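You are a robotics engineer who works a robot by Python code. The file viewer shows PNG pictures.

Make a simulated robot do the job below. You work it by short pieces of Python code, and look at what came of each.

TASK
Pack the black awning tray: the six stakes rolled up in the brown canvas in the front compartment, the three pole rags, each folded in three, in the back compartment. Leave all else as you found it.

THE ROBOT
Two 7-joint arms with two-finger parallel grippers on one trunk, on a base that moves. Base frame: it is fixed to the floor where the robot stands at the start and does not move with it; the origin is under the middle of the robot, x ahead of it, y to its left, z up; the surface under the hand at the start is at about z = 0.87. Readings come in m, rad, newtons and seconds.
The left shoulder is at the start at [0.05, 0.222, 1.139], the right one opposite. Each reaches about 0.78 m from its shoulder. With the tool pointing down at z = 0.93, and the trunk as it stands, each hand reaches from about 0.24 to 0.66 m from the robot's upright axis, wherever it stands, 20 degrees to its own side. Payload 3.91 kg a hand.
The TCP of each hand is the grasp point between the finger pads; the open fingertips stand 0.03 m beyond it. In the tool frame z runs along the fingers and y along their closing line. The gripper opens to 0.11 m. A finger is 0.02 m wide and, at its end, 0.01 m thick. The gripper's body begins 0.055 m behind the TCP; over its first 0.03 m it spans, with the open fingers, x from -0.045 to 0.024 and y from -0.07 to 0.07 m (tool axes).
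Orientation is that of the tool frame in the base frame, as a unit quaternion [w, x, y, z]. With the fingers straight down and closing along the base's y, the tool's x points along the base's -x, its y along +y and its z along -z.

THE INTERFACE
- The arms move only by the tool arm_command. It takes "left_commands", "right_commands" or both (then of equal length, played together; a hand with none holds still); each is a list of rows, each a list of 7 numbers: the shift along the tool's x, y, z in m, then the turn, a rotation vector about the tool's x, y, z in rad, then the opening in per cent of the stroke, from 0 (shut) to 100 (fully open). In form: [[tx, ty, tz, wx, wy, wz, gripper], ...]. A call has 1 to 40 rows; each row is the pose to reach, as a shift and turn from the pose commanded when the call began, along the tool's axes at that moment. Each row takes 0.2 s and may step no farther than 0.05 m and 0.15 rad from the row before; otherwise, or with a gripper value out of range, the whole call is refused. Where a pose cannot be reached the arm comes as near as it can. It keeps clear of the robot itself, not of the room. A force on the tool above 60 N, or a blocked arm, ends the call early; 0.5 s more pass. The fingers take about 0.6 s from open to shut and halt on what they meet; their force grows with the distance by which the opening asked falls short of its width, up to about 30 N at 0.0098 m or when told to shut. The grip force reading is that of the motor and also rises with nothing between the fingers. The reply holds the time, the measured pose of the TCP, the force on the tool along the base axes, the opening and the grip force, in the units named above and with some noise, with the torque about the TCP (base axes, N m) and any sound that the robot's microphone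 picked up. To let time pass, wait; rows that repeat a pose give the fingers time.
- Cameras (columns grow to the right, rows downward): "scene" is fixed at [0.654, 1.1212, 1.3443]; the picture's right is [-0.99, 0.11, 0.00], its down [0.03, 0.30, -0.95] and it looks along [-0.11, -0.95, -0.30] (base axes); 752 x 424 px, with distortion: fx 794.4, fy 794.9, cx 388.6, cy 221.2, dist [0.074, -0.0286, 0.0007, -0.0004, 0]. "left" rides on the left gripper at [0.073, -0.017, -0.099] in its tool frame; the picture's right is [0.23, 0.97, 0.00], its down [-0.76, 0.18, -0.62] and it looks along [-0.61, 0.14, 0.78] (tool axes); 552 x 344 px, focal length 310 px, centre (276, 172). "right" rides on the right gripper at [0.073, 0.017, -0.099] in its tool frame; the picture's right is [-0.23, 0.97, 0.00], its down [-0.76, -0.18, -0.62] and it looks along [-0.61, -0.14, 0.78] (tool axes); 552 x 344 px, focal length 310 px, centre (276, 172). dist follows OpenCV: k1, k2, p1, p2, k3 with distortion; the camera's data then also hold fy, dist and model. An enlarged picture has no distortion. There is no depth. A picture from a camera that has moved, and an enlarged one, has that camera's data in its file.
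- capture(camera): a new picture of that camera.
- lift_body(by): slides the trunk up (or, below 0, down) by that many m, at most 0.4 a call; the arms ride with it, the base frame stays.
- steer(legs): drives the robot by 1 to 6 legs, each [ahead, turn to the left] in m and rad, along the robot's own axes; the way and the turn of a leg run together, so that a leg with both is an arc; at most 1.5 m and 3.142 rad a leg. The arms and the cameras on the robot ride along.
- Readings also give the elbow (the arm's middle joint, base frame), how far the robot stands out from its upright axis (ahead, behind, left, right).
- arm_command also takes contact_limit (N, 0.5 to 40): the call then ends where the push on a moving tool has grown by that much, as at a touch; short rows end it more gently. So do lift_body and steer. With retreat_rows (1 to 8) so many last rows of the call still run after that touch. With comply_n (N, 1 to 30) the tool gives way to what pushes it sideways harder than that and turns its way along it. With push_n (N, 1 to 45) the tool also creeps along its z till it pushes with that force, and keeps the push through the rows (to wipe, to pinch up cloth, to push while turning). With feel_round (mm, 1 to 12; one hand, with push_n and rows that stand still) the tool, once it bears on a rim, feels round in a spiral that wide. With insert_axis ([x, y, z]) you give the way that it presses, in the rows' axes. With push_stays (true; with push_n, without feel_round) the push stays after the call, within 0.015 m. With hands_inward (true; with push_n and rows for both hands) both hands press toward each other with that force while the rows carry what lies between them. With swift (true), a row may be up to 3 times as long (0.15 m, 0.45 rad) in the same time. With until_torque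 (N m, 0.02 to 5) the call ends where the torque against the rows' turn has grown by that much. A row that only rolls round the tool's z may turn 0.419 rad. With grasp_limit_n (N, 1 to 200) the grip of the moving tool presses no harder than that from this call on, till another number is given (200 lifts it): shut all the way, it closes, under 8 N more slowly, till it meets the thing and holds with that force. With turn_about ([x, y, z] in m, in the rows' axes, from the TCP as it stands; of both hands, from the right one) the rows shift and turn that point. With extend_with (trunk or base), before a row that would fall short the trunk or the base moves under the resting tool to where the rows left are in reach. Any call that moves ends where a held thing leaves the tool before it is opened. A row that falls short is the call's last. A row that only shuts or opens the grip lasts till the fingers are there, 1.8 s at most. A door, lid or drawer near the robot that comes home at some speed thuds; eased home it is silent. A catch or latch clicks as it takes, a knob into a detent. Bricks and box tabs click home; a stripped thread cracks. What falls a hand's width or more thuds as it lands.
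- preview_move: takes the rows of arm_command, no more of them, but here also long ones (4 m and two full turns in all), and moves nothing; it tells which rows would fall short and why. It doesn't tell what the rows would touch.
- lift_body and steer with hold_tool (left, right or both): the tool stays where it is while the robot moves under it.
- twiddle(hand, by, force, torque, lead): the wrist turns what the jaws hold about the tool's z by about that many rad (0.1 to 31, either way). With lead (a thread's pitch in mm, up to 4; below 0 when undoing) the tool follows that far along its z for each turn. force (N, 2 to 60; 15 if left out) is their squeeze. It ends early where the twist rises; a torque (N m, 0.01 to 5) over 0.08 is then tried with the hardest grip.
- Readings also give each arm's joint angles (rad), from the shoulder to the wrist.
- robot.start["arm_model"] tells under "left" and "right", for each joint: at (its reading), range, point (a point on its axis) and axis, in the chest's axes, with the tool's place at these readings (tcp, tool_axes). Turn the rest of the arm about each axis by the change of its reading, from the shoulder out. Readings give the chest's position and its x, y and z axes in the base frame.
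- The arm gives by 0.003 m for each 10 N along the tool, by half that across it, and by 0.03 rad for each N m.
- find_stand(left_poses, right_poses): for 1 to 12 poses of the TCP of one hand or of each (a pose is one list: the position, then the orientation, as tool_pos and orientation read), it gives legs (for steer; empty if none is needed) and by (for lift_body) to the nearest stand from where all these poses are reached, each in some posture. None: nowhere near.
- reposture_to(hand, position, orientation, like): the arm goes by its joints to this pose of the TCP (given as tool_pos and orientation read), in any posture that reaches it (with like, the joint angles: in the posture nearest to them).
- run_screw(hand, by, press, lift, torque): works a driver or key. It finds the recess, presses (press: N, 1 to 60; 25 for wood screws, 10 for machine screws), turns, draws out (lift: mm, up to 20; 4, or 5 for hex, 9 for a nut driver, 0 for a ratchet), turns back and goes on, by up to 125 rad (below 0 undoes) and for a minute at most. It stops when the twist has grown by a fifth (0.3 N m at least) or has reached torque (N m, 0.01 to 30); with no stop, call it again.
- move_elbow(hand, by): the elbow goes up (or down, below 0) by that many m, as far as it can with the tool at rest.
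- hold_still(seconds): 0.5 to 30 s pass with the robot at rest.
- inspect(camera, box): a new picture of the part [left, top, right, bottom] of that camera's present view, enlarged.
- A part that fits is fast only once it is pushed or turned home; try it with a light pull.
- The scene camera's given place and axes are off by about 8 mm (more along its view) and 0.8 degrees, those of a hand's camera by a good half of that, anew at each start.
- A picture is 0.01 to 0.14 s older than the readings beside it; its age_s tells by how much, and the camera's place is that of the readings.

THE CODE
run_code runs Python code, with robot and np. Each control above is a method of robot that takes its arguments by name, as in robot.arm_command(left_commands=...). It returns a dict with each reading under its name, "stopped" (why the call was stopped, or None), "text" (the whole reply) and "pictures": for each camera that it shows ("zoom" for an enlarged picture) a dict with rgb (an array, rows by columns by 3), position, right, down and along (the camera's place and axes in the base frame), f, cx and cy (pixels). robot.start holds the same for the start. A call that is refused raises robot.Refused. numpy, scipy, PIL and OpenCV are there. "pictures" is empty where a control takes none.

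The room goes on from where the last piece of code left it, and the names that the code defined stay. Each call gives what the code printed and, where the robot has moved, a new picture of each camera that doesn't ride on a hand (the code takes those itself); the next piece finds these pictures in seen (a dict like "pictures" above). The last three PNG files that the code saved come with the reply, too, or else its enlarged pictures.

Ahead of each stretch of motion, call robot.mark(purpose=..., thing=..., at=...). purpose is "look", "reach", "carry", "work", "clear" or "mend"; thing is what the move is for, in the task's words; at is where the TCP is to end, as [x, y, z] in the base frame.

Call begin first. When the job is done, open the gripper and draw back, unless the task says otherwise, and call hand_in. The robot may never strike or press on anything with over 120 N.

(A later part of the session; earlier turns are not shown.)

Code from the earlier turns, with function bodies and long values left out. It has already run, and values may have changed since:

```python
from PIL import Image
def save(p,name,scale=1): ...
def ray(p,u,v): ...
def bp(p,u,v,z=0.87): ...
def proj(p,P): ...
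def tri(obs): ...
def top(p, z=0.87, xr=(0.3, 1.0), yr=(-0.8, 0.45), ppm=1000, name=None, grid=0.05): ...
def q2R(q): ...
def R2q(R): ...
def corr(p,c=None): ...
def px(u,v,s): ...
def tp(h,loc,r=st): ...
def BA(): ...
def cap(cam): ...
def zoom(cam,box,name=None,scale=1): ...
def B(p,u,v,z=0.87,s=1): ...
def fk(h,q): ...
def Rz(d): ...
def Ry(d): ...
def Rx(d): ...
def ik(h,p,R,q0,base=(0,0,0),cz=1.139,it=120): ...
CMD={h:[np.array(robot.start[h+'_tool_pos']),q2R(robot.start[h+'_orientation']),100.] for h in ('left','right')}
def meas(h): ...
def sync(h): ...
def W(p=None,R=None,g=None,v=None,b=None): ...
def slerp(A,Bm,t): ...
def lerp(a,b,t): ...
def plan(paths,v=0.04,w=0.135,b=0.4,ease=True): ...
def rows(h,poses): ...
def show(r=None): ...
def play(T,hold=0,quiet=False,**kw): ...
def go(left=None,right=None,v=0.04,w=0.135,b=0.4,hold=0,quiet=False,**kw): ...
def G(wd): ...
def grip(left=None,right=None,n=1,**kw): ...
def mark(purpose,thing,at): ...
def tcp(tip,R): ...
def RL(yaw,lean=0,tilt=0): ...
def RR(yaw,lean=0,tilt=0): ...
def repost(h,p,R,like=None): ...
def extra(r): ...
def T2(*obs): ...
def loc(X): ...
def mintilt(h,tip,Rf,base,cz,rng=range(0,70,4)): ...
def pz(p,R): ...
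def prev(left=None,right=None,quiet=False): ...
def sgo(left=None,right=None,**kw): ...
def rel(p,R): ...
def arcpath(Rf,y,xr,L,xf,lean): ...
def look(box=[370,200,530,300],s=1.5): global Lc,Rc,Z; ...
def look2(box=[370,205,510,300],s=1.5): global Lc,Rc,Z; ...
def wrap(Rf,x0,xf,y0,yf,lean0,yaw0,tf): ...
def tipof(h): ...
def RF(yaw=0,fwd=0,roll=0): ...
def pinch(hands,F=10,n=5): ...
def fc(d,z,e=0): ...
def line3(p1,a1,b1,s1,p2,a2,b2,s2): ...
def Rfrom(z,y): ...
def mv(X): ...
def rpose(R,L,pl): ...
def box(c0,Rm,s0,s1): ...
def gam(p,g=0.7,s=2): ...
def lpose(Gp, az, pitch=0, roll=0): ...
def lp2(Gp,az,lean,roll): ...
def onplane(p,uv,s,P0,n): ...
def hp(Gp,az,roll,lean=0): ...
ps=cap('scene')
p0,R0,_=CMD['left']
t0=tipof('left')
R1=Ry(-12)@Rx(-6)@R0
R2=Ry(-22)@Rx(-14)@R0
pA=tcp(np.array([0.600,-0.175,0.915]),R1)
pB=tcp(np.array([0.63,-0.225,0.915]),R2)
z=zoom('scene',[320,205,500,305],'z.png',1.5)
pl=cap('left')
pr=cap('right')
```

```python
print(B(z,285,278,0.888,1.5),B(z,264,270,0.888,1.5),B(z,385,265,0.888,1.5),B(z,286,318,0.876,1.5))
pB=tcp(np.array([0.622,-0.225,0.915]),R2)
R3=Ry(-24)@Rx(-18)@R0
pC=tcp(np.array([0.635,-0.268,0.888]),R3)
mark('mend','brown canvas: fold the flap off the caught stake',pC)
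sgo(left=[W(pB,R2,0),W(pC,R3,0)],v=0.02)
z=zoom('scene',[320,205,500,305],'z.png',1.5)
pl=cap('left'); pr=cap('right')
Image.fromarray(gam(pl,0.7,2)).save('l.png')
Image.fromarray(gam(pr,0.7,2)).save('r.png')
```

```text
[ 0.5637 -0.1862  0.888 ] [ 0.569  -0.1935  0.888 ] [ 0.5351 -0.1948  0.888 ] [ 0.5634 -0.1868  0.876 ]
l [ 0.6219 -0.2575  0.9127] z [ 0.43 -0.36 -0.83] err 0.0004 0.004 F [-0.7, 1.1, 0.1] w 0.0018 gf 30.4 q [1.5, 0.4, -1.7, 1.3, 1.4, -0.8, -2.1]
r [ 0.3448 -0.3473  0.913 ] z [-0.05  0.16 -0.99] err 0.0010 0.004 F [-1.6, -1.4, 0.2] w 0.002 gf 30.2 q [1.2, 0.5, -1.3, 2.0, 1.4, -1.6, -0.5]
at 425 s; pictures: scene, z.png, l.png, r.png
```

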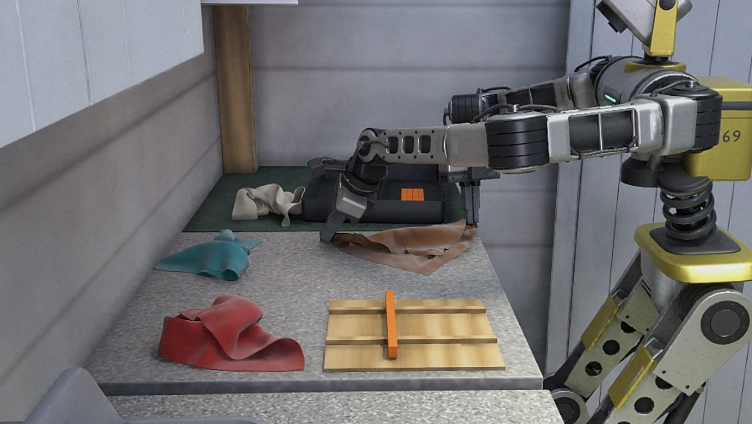

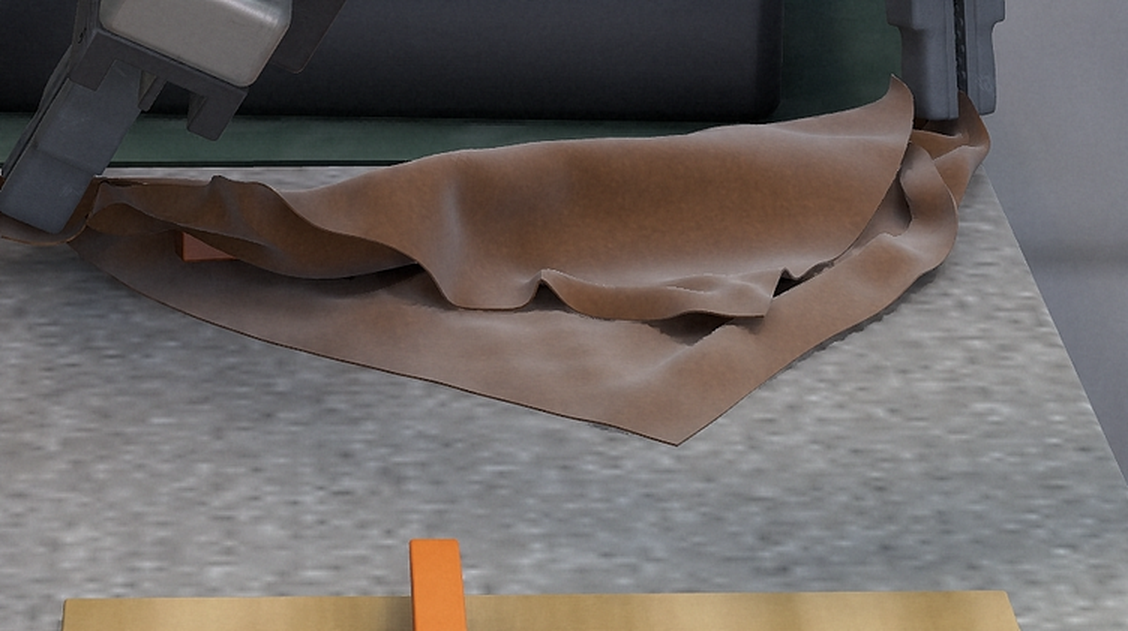

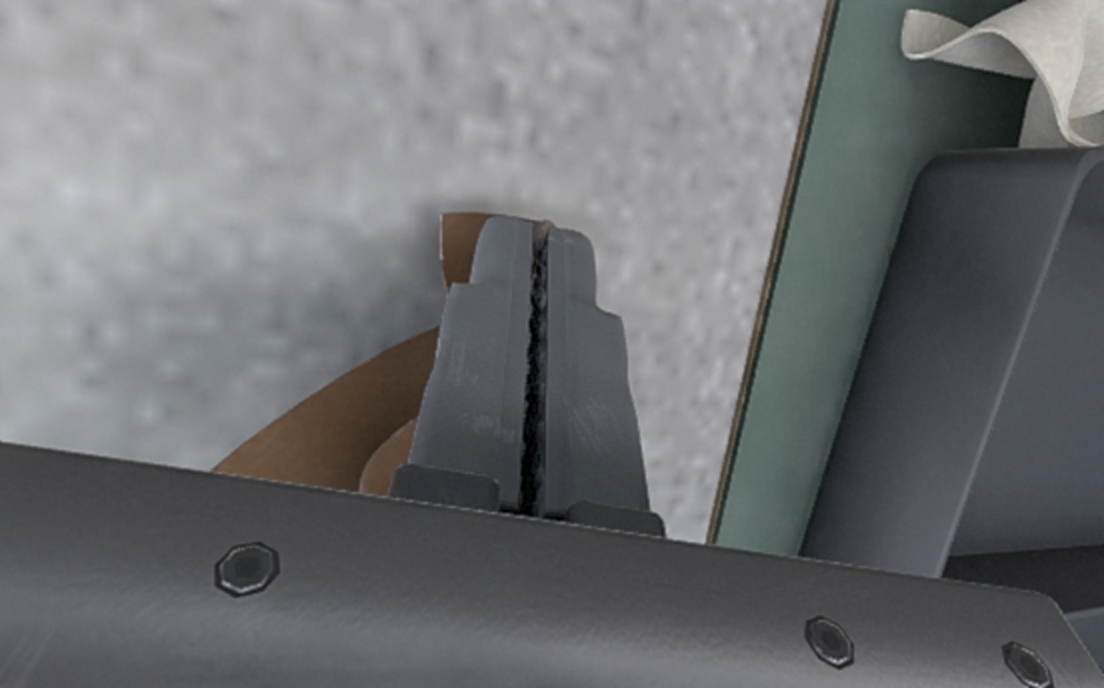

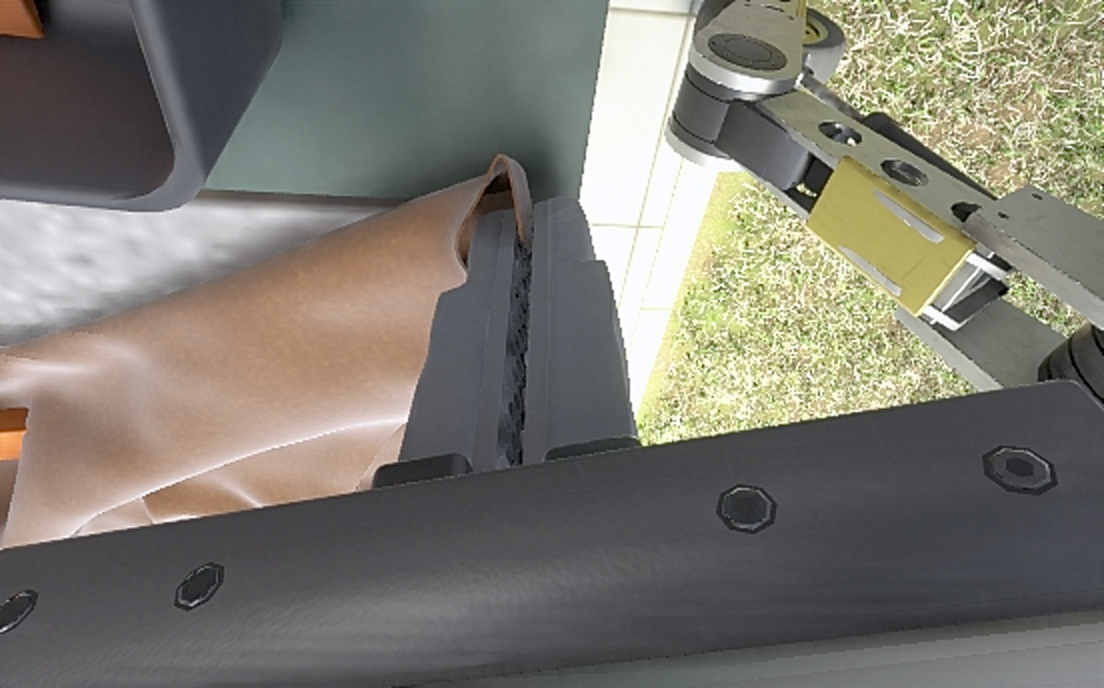

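```python
R4=Rz(-15)@Ry(-16)@Rx(-18)@R0
pD=tcp(np.array([0.61,-0.288,0.912]),R3)
pE=tcp(np.array([0.565,-0.305,0.915]),R4)
mark('mend','brown canvas: fold the flap off the caught stake',pE)
sgo(left=[W(pD,R3,0),W(pE,R4,0)],v=0.02)
z=zoom('scene',[320,205,500,305],'z.png',1.5)
pl=cap('left'); pr=cap('right')
Image.fromarray(gam(pl,0.7,2)).save('l.png')
Image.fromarray(gam(pr,0.7,2)).save('r.png')
```

```text
l [ 0.5576 -0.2926  0.9417] z [ 0.2  -0.43 -0.88] err 0.0013 0.004 F [-0.2, 0.6, -0.1] w 0.0018 gf 30.1 q [1.6, 0.4, -1.7, 1.4, 1.6, -1.0, -2.4]
r [ 0.3448 -0.3475  0.9129] z [-0.05  0.16 -0.99] err 0.0009 0.004 F [-1.0, 0.0, 0.6] w 0.002 gf 30.2 q [1.2, 0.5, -1.3, 2.0, 1.4, -1.6, -0.5]
at 427 s; pictures: scene, z.png, l.png, r.png
```

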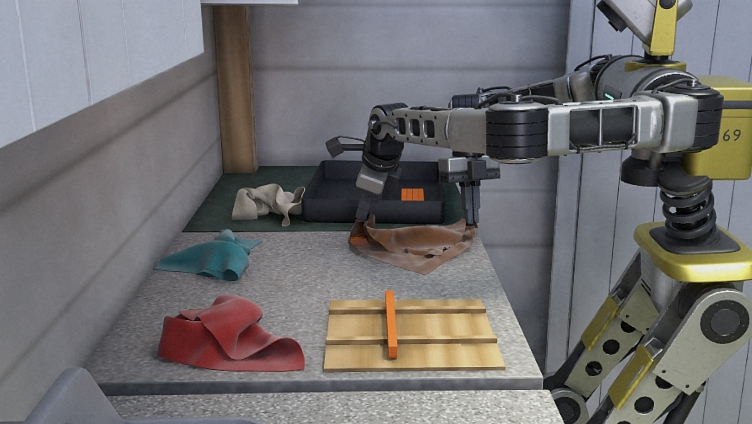

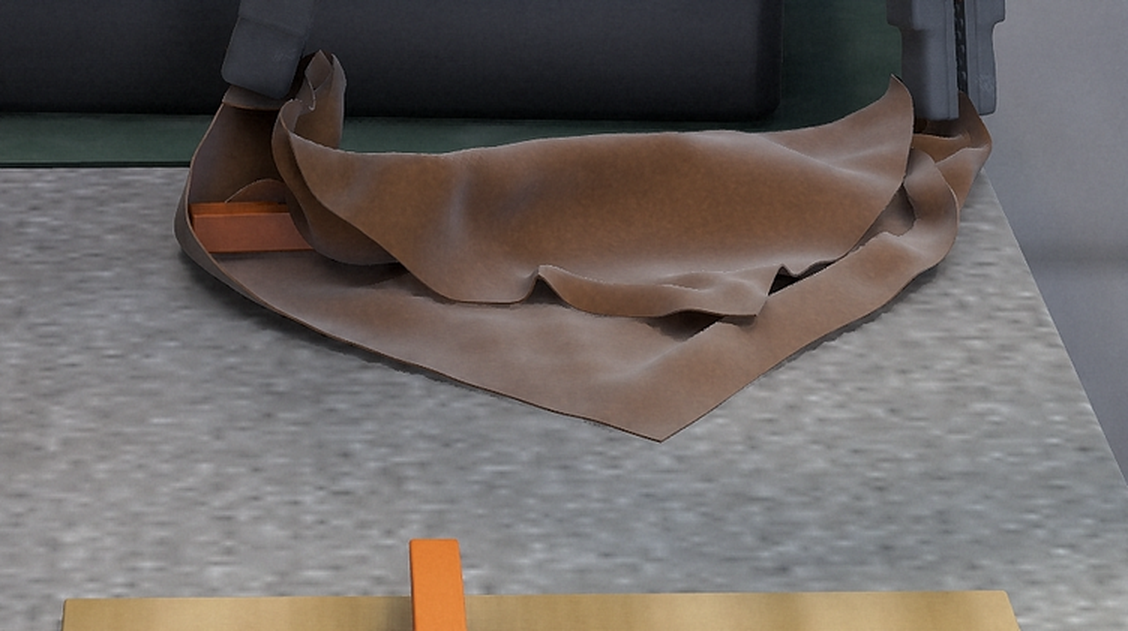

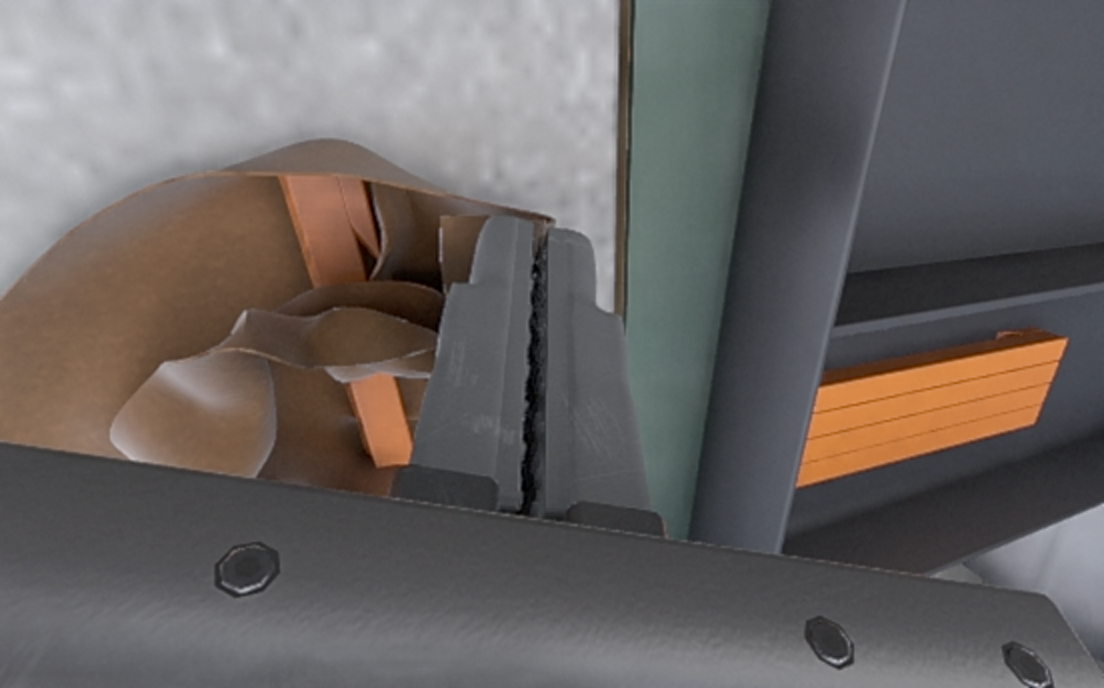

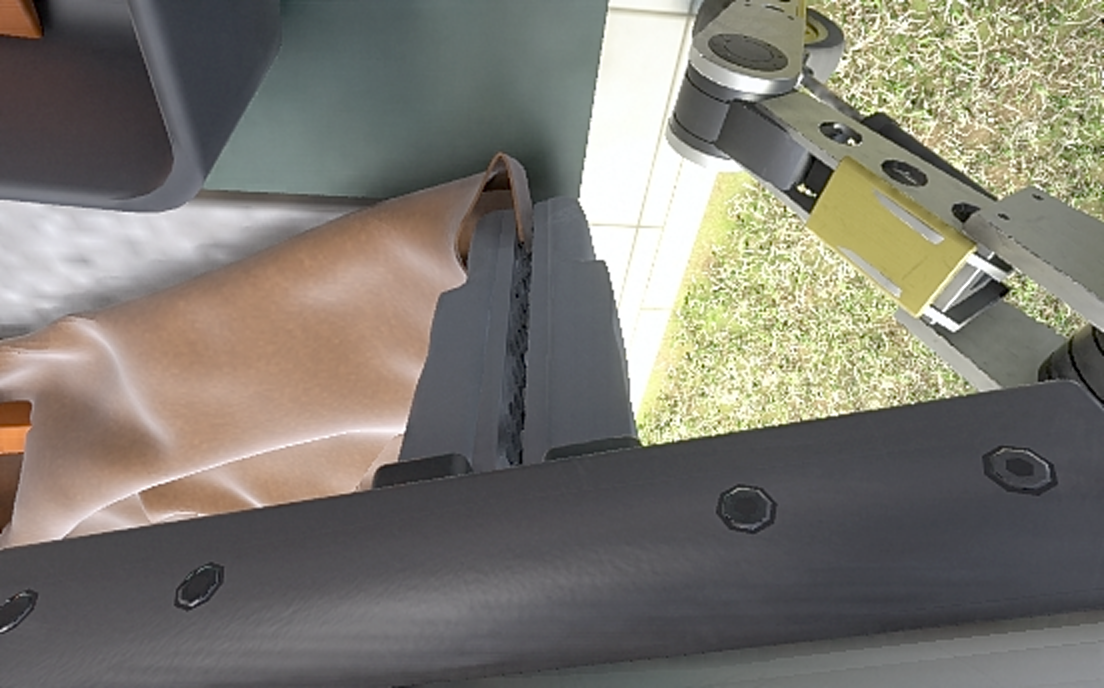

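```python
R5=Rz(-15)@Ry(-20)@Rx(-16)@R0
pF=tcp(np.array([0.590,-0.322,0.882]),R5)
mark('mend','brown canvas: lay the flap corner down',pF)
sgo(left=[W(pF,R5,0)],v=0.02)
z=zoom('scene',[320,205,500,305],'z.png',1.5)
pl=cap('left')
Image.fromarray(gam(pl,0.7,2)).save('l.png')
```

```text
l [ 0.5815 -0.3096  0.9079] z [ 0.27 -0.41 -0.87] err 0.0003 0.006 F [-2.6, 0.9, 0.8] w 0.0018 gf 29.9 q [1.5, 0.4, -1.7, 1.3, 1.5, -0.9, -2.4]
r [ 0.3448 -0.3474  0.913 ] z [-0.05  0.16 -0.99] err 0.0009 0.004 F [-1.1, 0.1, 0.4] w 0.002 gf 30.5 q [1.2, 0.5, -1.3, 2.0, 1.4, -1.6, -0.5]
at 428 s; pictures: scene, z.png, l.png
```

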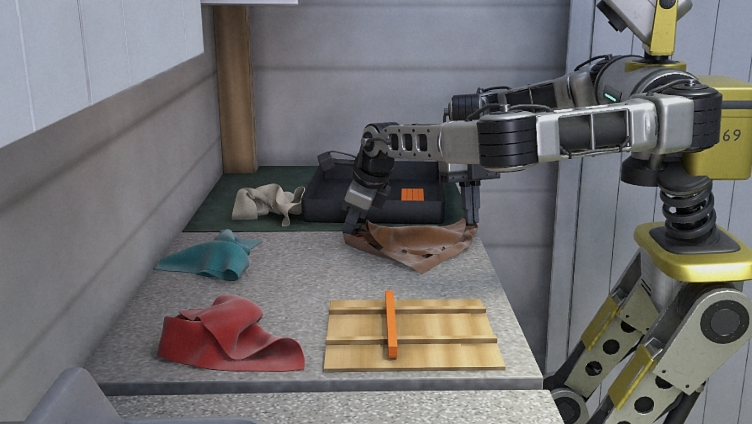

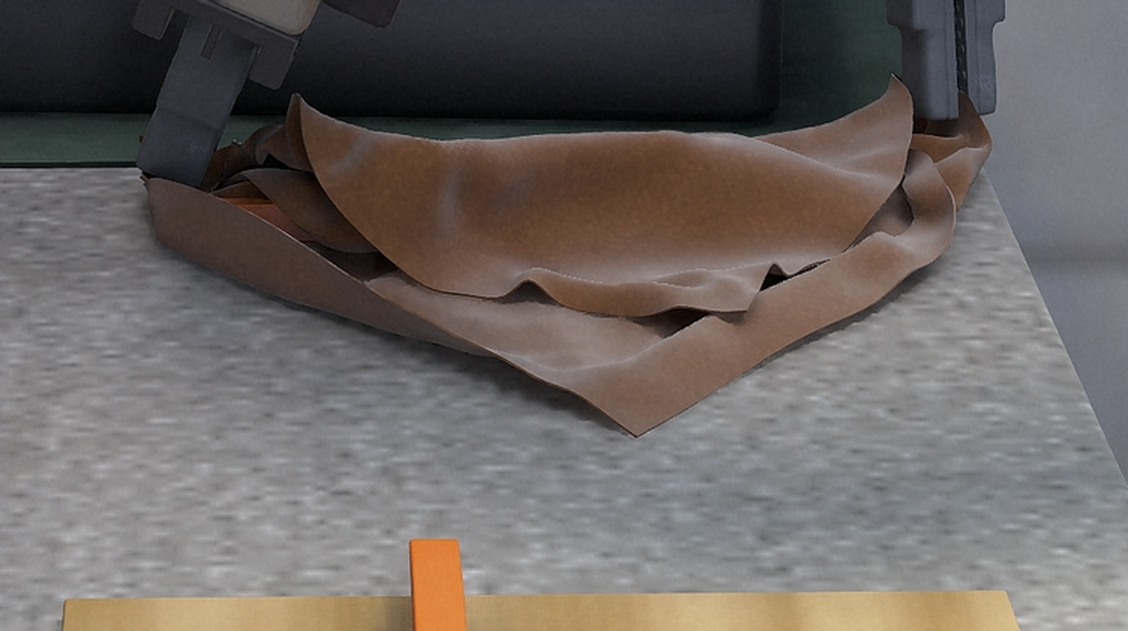

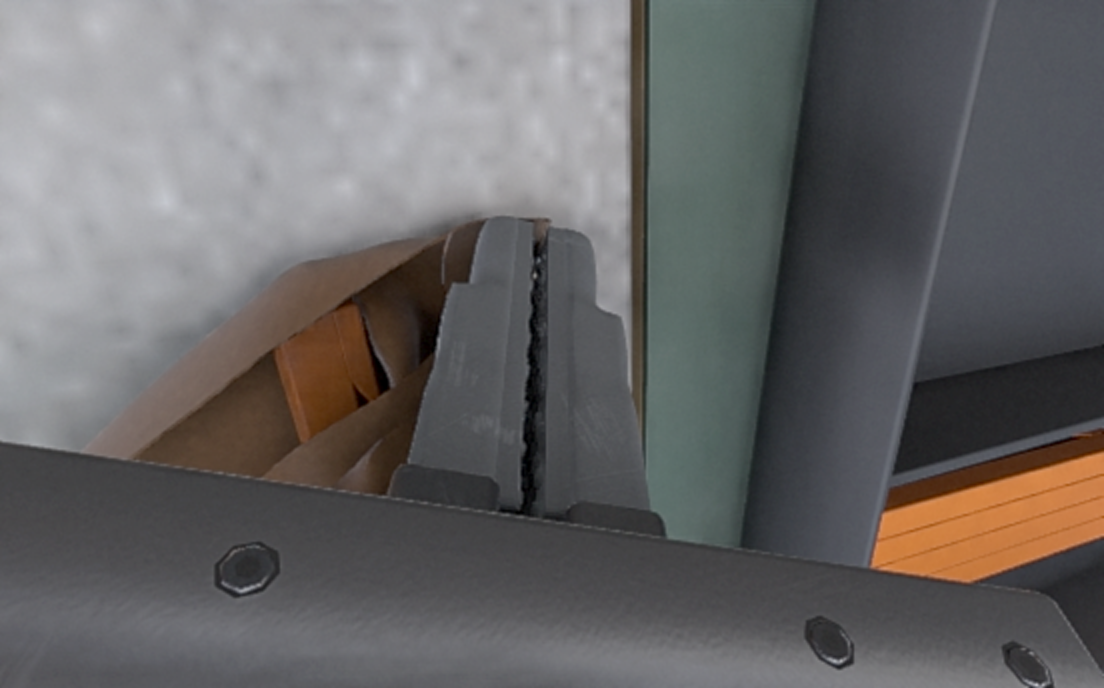

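```python
R6=Rz(-5)@Ry(-24)@Rx(-18)@R0
pG=tcp(np.array([0.622,-0.296,0.879]),R6)
mark('mend','brown canvas: lay the flap corner down',pG)
sgo(left=[W(pG,R6,0)],v=0.02)
z=zoom('scene',[320,205,500,305],'z.png',1.5)
pl=cap('left')
Image.fromarray(gam(pl,0.7,2)).save('l.png')
```

```text
l [ 0.6094 -0.2848  0.9045] z [ 0.39 -0.39 -0.83] err 0.0011 0.004 F [-2.4, -0.2, 1.3] w 0.0018 gf 29.4 q [1.5, 0.4, -1.7, 1.3, 1.4, -0.8, -2.2]
r [ 0.3443 -0.3476  0.9127] z [-0.05  0.16 -0.99] err 0.0009 0.004 F [-0.8, -0.1, 0.4] w 0.002 gf 30.1 q [1.2, 0.5, -1.3, 2.0, 1.4, -1.6, -0.5]
at 429 s; pictures: scene, z.png, l.png
```

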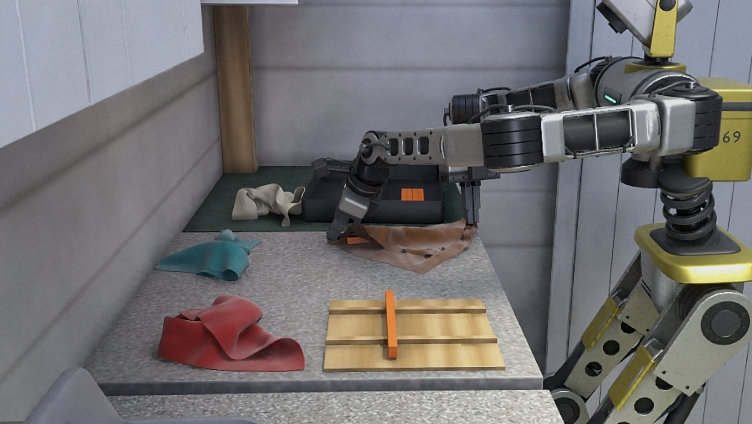

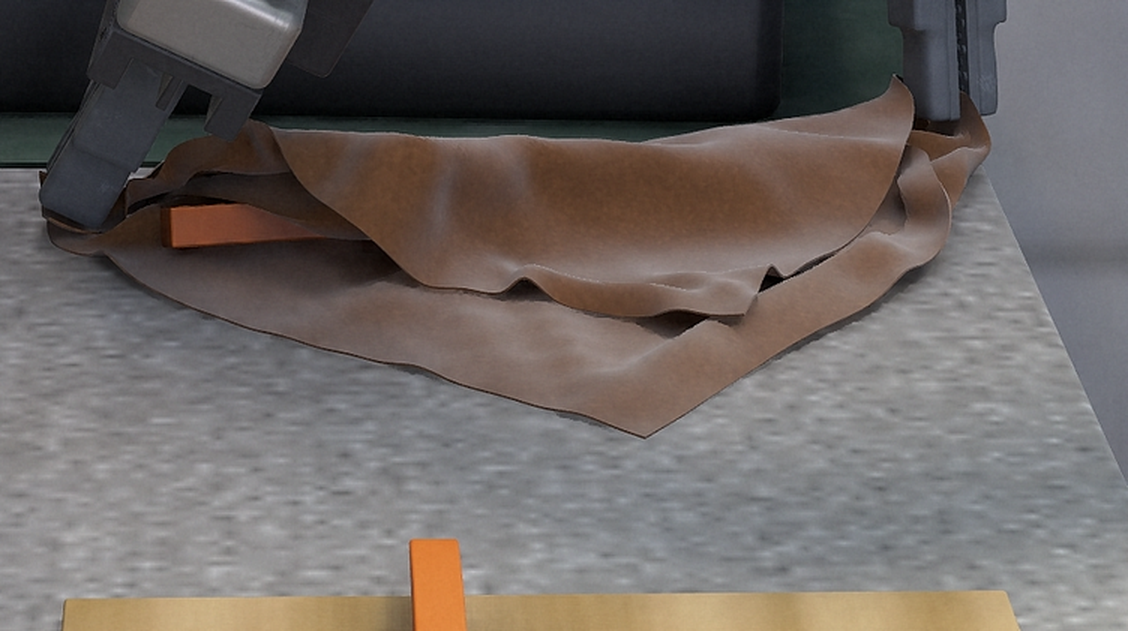

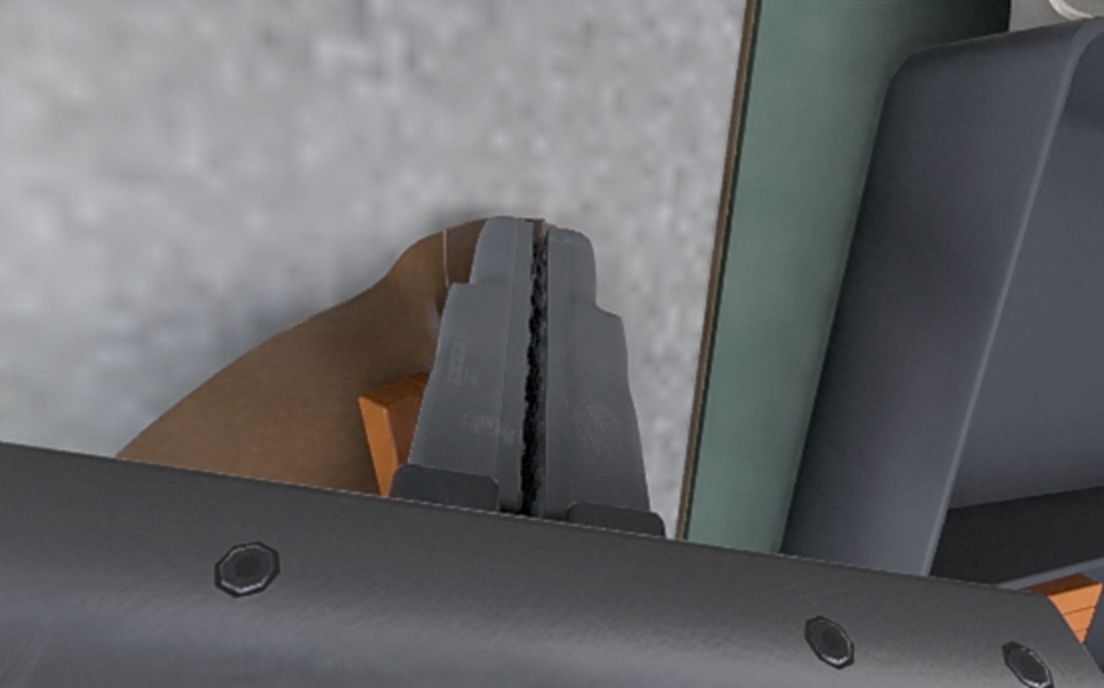

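```python
print(T2((z,171,209,1.5),(pl,360,396,2)))
print(T2((z,173,247,1.5),(pl,383,408,2)))
print(B(z,171,209,0.886,1.5),B(z,240,206,0.886,1.5),B(z,173,247,0.873,1.5),B(z,300,238,0.873,1.5))
for az in (0,10,20):
  for roll in (0,-10):
    for lean in (-20,0,20):
        p,R=hp(np.array([0.585,-0.26,0.88]),az,roll,lean); print(az,roll,lean,p.round(3),R[:,0].round(2),R[:,1].round(2),R[:,2].round(2))
```

```text
(array([ 0.5938, -0.2562,  0.885 ]), array([0.002, 0.002]))
(array([ 0.5897, -0.2621,  0.8727]), array([0.0016, 0.0016]))
[ 0.5919 -0.2554  0.886 ] [ 0.5718 -0.2564  0.886 ] [ 0.5913 -0.2593  0.873 ] [ 0.5539 -0.2642  0.873 ]
0 0 -20 [ 0.595 -0.26   0.906] [-0.94 -0.    0.34] [0. 1. 0.] [-0.34  0.   -0.94]
0 0 0 [ 0.585 -0.26   0.908] [-1.  0.  0.] [0. 1. 0.] [ 0.  0. -1.]
0 0 20 [ 0.575 -0.26   0.906] [-0.94 -0.   -0.34] [ 0.  1. -0.] [ 0.34 -0.   -0.94]
0 -10 -20 [ 0.594 -0.265  0.906] [-0.94 -0.    0.34] [0.06 0.98 0.16] [-0.34  0.17 -0.93]
0 -10 0 [ 0.585 -0.265  0.908] [-1.  0. -0.] [-0.    0.98  0.17] [ 0.    0.17 -0.98]
0 -10 20 [ 0.576 -0.265  0.906] [-0.94 -0.   -0.34] [-0.06  0.98  0.16] [ 0.34  0.17 -0.93]
10 0 -20 [ 0.594 -0.258  0.906] [-0.93 -0.16  0.34] [-0.17  0.98  0.  ] [-0.34 -0.06 -0.94]
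10 0 0 [ 0.585 -0.26   0.908] [-0.98 -0.17  0.  ] [-0.17  0.98  0.  ] [ 0.  0. -1.]
10 0 20 [ 0.576 -0.262  0.906] [-0.93 -0.16 -0.34] [-0.17  0.98 -0.  ] [ 0.34  0.06 -0.94]
10 -10 -20 [ 0.595 -0.263  0.906] [-0.93 -0.16  0.34] [-0.11  0.98  0.16] [-0.36  0.11 -0.93]
10 -10 0 [ 0.586 -0.265  0.908] [-0.98 -0.17 -0.  ] [-0.17  0.97  0.17] [-0.03  0.17 -0.98]
10 -10 20 [ 0.577 -0.266  0.906] [-0.93 -0.16 -0.34] [-0.23  0.96  0.16] [ 0.3   0.23 -0.93]
20 0 -20 [ 0.594 -0.257  0.906] [-0.88 -0.32  0.34] [-0.34  0.94  0.  ] [-0.32 -0.12 -0.94]
20 0 0 [ 0.585 -0.26   0.908] [-0.94 -0.34  0.  ] [-0.34  0.94  0.  ] [ 0.  0. -1.]
20 0 20 [ 0.576 -0.263  0.906] [-0.88 -0.32 -0.34] [-0.34  0.94 -0.  ] [ 0.32  0.12 -0.94]
20 -10 -20 [ 0.596 -0.261  0.906] [-0.88 -0.32  0.34] [-0.28  0.95  0.16] [-0.38  0.05 -0.93]
20 -10 0 [ 0.587 -0.265  0.908] [-0.94 -0.34 -0.  ] [-0.34  0.93  0.17] [-0.06  0.16 -0.98]
20 -10 20 [ 0.578 -0.268  0.906] [-0.88 -0.32 -0.34] [-0.39  0.91  0.16] [ 0.26  0.28 -0.93]
at 429 s; pictures: none, as the robot has not moved
```

```python
def hp2(Gp,az,roll=0,lean=0):
    p,R=hp(Gp,az,roll,lean); return p,R@Rz(180)
pc,Rc,_=CMD['left']
pH,RH=hp2(np.array([0.575,-0.266,0.915]),15,0,5)
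mark('mend','caught stake: reach for its bare head',pH)
sgo(left=[W(pc,Rc,G(0.016)),W(pc-0.035*Rc[:,2]+np.array([0.004,0,0.005]),Rc,G(0.018)),W(pH,RH,G(0.03))],v=0.025)
z=zoom('scene',[320,205,500,305],'z.png',1.5)
pl=cap('left')
Image.fromarray(gam(pl,0.7,2)).save('l.png')
```

```text
l [ 0.5715 -0.2666  0.943 ] z [ 0.08  0.02 -1.  ] err 0.0011 0.003 F [0.4, 1.6, -0.4] w 0.0288 gf 0.1 q [1.7, 0.2, -1.8, 1.0, 1.7, -1.4, -1.9]
r [ 0.3445 -0.3476  0.9125] z [-0.05  0.16 -0.99] err 0.0011 0.004 F [-1.6, 0.1, 0.9] w 0.002 gf 29.4 q [1.2, 0.5, -1.3, 2.0, 1.4, -1.6, -0.5]
at 431 s; pictures: scene, z.png, l.png
```

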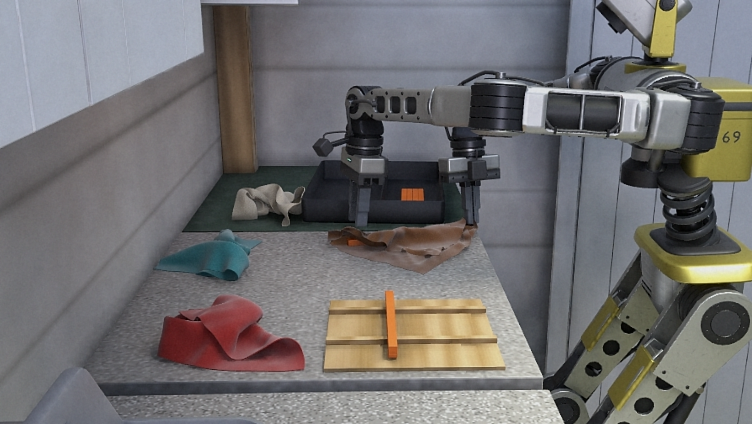

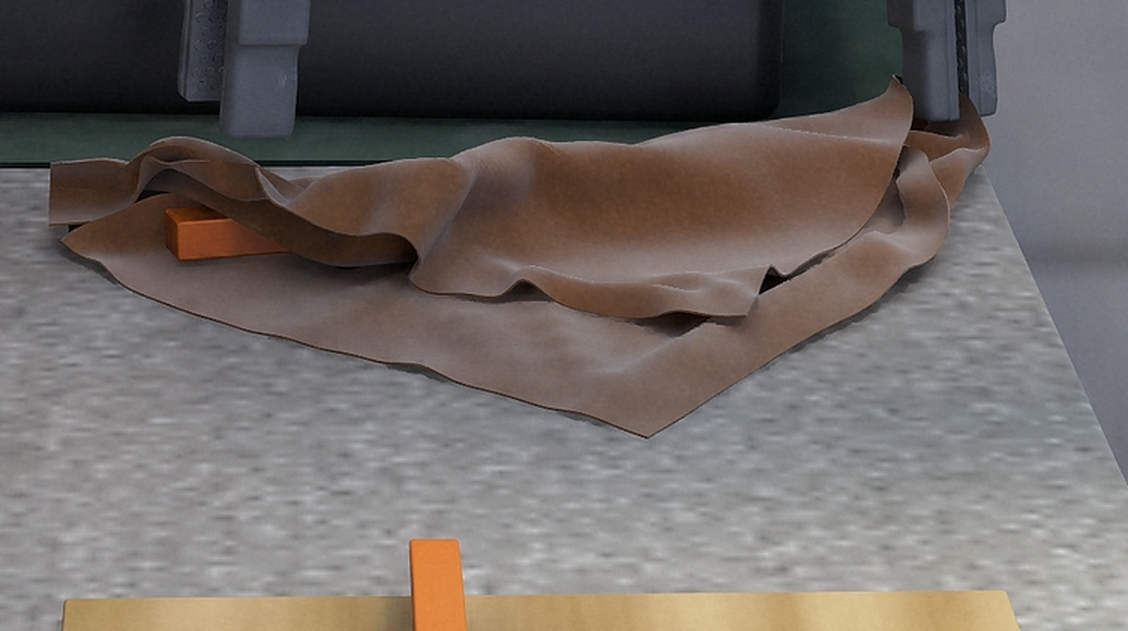

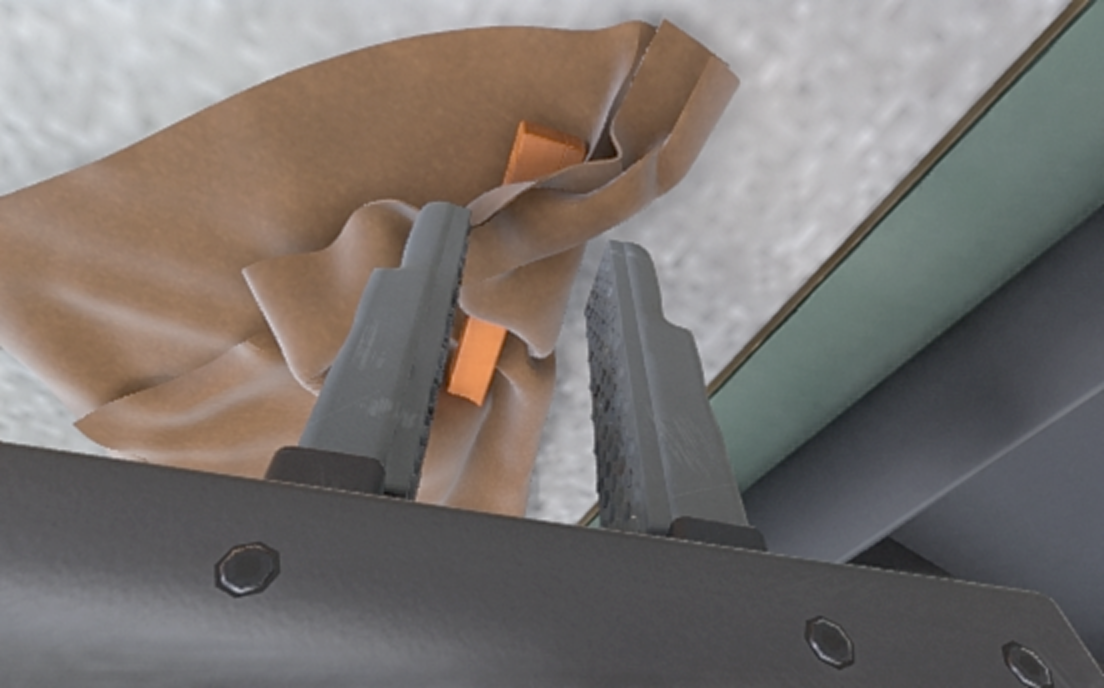

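```python
zl=zoom('left',[200,0,390,120],'zl.png',2)
z2=zoom('scene',[322,222,382,256],'z2.png',1.5)
for uv in [(521,122),(585,143),(505,182),(468,318),(506,330),(447,392),(482,405)]:
    print(uv,B(pl,*uv,0.885,2))
print(T2((z,178,224,1.5),(pl,521,122,2)), T2((z,166,210,1.5),(pl,585,143,2)))
```

```text
(521, 122) [ 0.5915 -0.252   0.885 ]
(585, 143) [ 0.5944 -0.2681  0.885 ]
(505, 182) [ 0.5764 -0.2551  0.885 ]
(468, 318) [ 0.5353 -0.2631  0.885 ]
(506, 330) [ 0.5367 -0.2746  0.885 ]
(447, 392) [ 0.5076 -0.2682  0.885 ]
(482, 405) [ 0.5078 -0.2801  0.885 ]
(array([ 0.5905, -0.2523,  0.8823]), array([0.0004, 0.0004])) (array([ 0.5932, -0.2689,  0.8811]), array([0.0004, 0.0004]))
at 431 s; pictures: zl.png, z2.png
```

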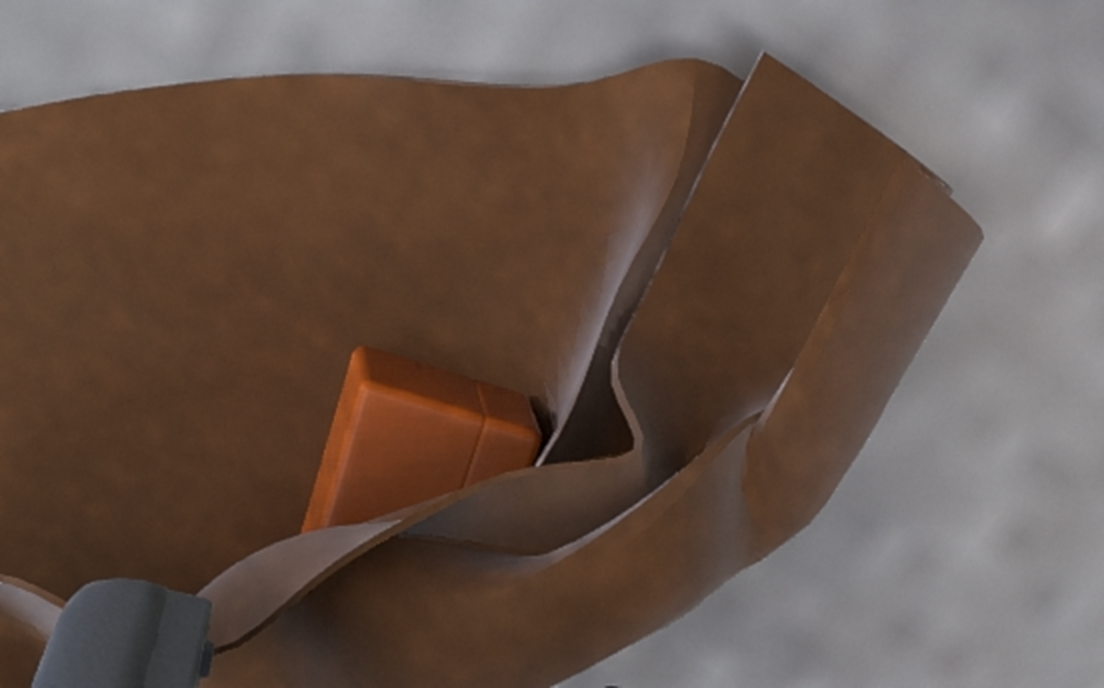

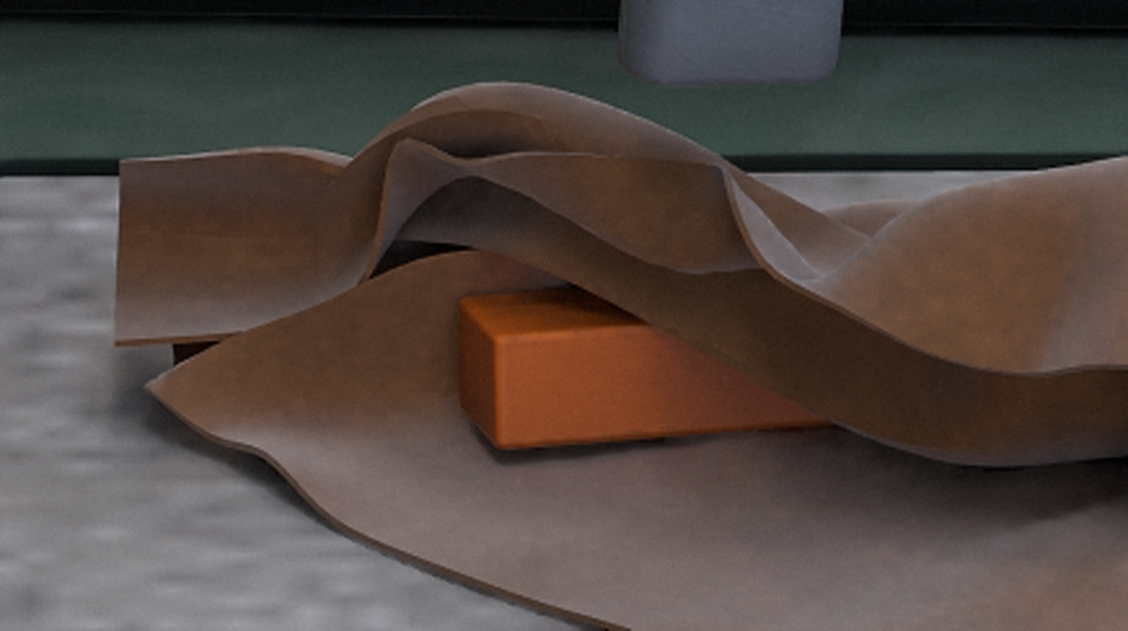

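```python
az=10.5; ax=np.array([np.cos(np.radians(az)),np.sin(np.radians(az)),0])
Hc=np.array([0.5920,-0.2604,0.0])
def at(d,zt): 
    q=Hc+d*ax; q[2]=zt+0.002
    return hp2(q,az,0,3)
p1,Rg=at(0.009,0.902); p2,_=at(0.009,0.8785); p3,_=at(-0.011,0.8775)
mark('mend','caught stake: reach for its bare head',p3)
sgo(left=[W(p1,Rg,G(0.022)),W(p2,Rg,G(0.022),v=0.012,b=0.1),W(p3,Rg,G(0.022),v=0.008)],v=0.025)
pl=cap('left')
Image.fromarray(gam(pl,0.7,2)).save('l.png')
z2=zoom('scene',[322,222,382,256],'z2.png',1.5)
```

```text
l [ 0.579  -0.2632  0.9075] z [ 0.06  0.01 -1.  ] err 0.0009 0.004 F [0.8, -0.7, -0.1] w 0.02 gf 4.1 q [1.6, 0.2, -1.8, 0.9, 1.7, -1.4, -2.1]
r [ 0.3444 -0.3477  0.9125] z [-0.05  0.16 -0.99] err 0.0011 0.004 F [-1.1, 0.3, 2.4] w 0.002 gf 30.3 q [1.2, 0.5, -1.3, 2.0, 1.4, -1.6, -0.5]
at 434 s; pictures: scene, l.png, z2.png
```

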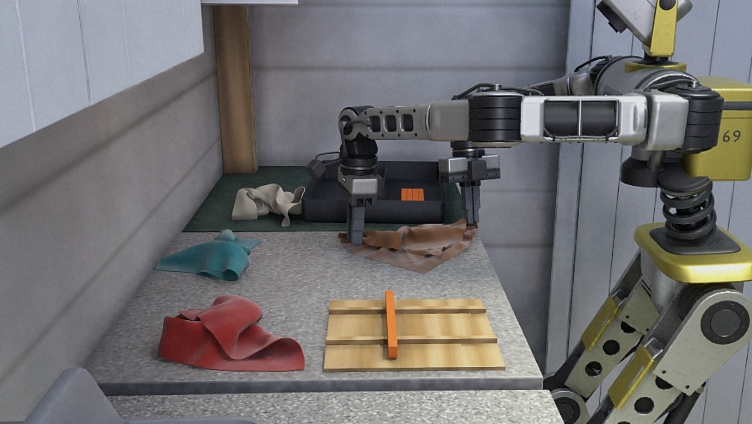

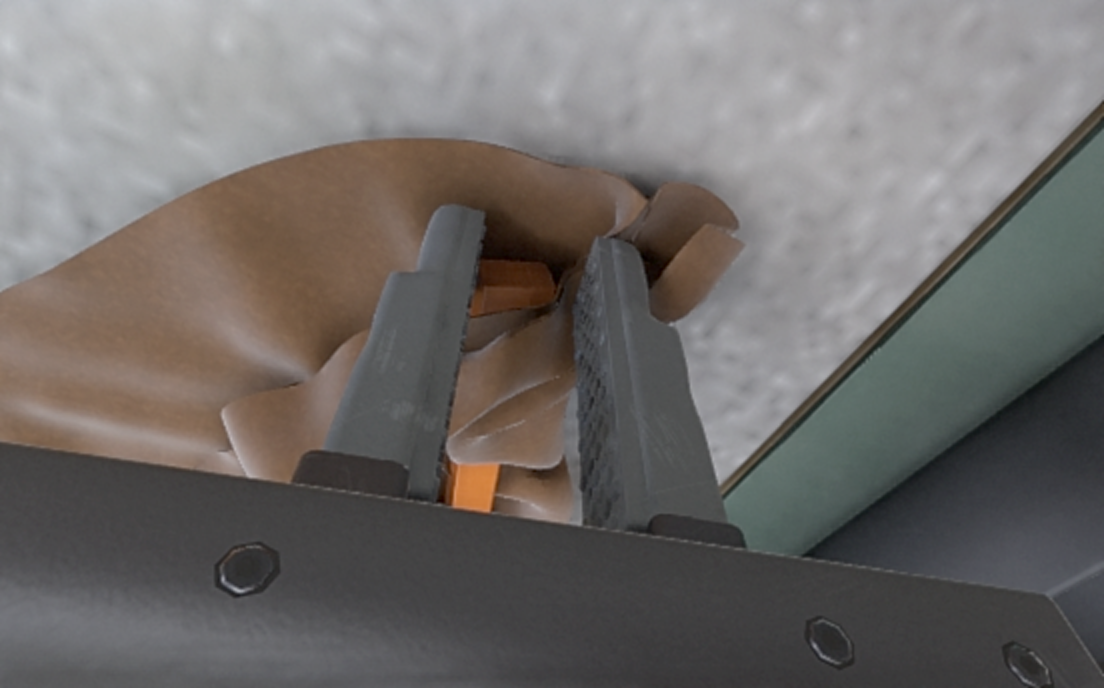

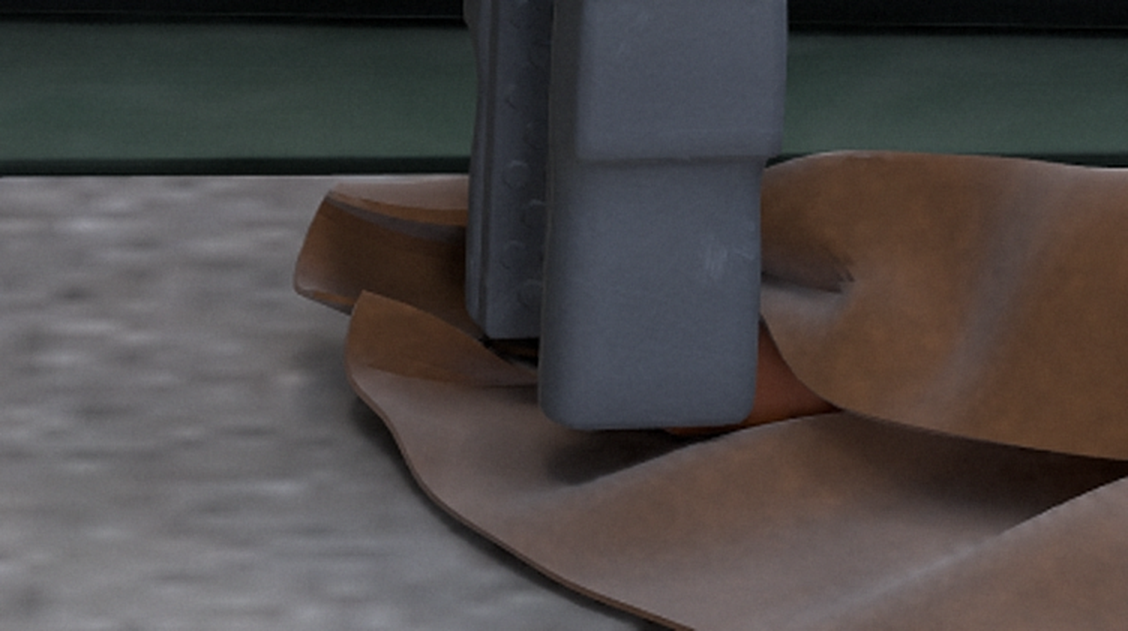

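```python
zl=zoom('left',[200,90,350,190],'zl.png',2)
Image.fromarray(gam(zl,0.6,2)).save('zl.png')
```

```text
at 434 s; pictures: zl.png
```

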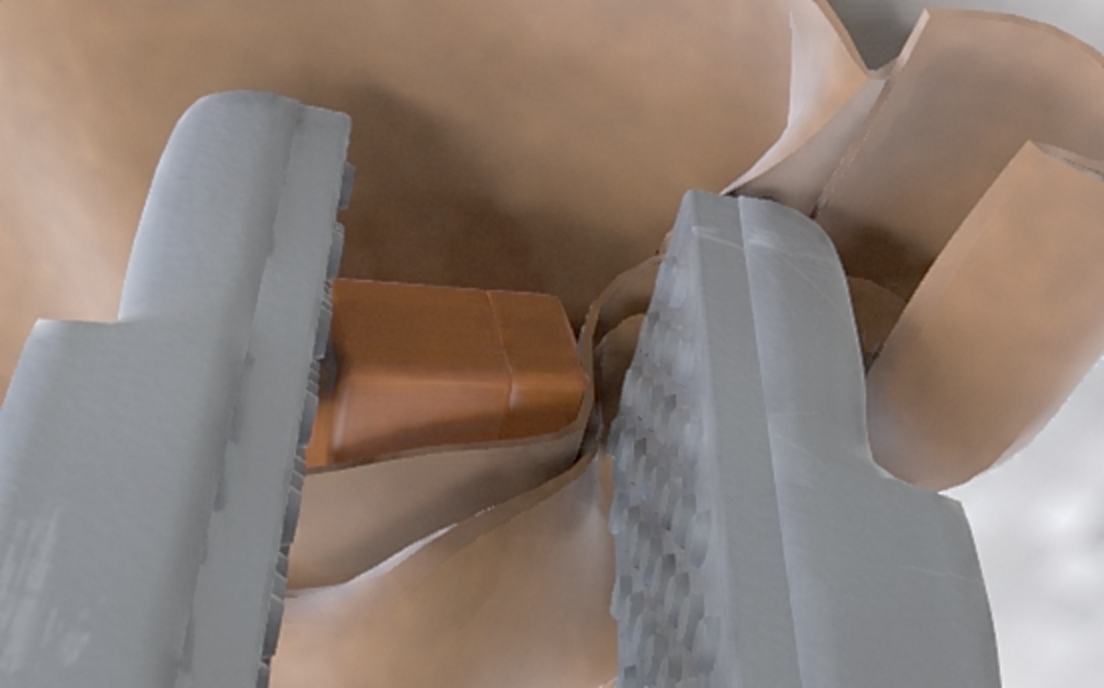

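```python
pc,Rc,_=CMD['left']
mark('mend','caught stake: draw it out of the canvas',pc+0.045*ax)
go(left=[W(pc-0.002*ax,Rc,G(0.02))],quiet=True)
grip(left=0,n=2)
pc,Rc,_=CMD['left']
Rp=Rz(4)@Ry(-5)@Rc
tp=pc+0.028*Rc[:,2]
a2=np.array([np.cos(np.radians(17)),np.sin(np.radians(17)),0])
sgo(left=[W(tp+0.045*a2+np.array([0,0,0.008])-0.028*Rp[:,2],Rp,0)],v=0.008,contact_limit=7)
pl=cap('left')
Image.fromarray(gam(pl,0.7,2)).save('l.png')
z=zoom('scene',[305,205,485,305],'z.png',1.5)
```

```text
l [ 0.5773 -0.2633  0.9078] z [ 0.05  0.01 -1.  ] err 0.0006 0.002 F [-1.6, 0.2, -1.4] w 0.0 gf 22.0 q [1.6, 0.2, -1.8, 0.9, 1.7, -1.4, -2.1]
r [ 0.3445 -0.3477  0.9124] z [-0.05  0.17 -0.98] err 0.0012 0.005 F [-0.6, 0.3, 0.8] w 0.002 gf 30.7 q [1.2, 0.5, -1.3, 2.0, 1.4, -1.6, -0.5]
l [ 0.618  -0.2504  0.9148] z [ 0.14  0.02 -0.99] err 0.0006 0.006 F [-2.8, 0.7, -0.2] w 0.0 gf 22.5 q [1.6, 0.1, -1.8, 0.8, 1.6, -1.4, -2.1]
r [ 0.3445 -0.3477  0.9124] z [-0.05  0.16 -0.99] err 0.0012 0.004 F [-0.7, 0.3, 0.9] w 0.002 gf 29.2 q [1.2, 0.5, -1.3, 2.0, 1.4, -1.6, -0.5]
at 438 s; pictures: scene, l.png, z.png
```

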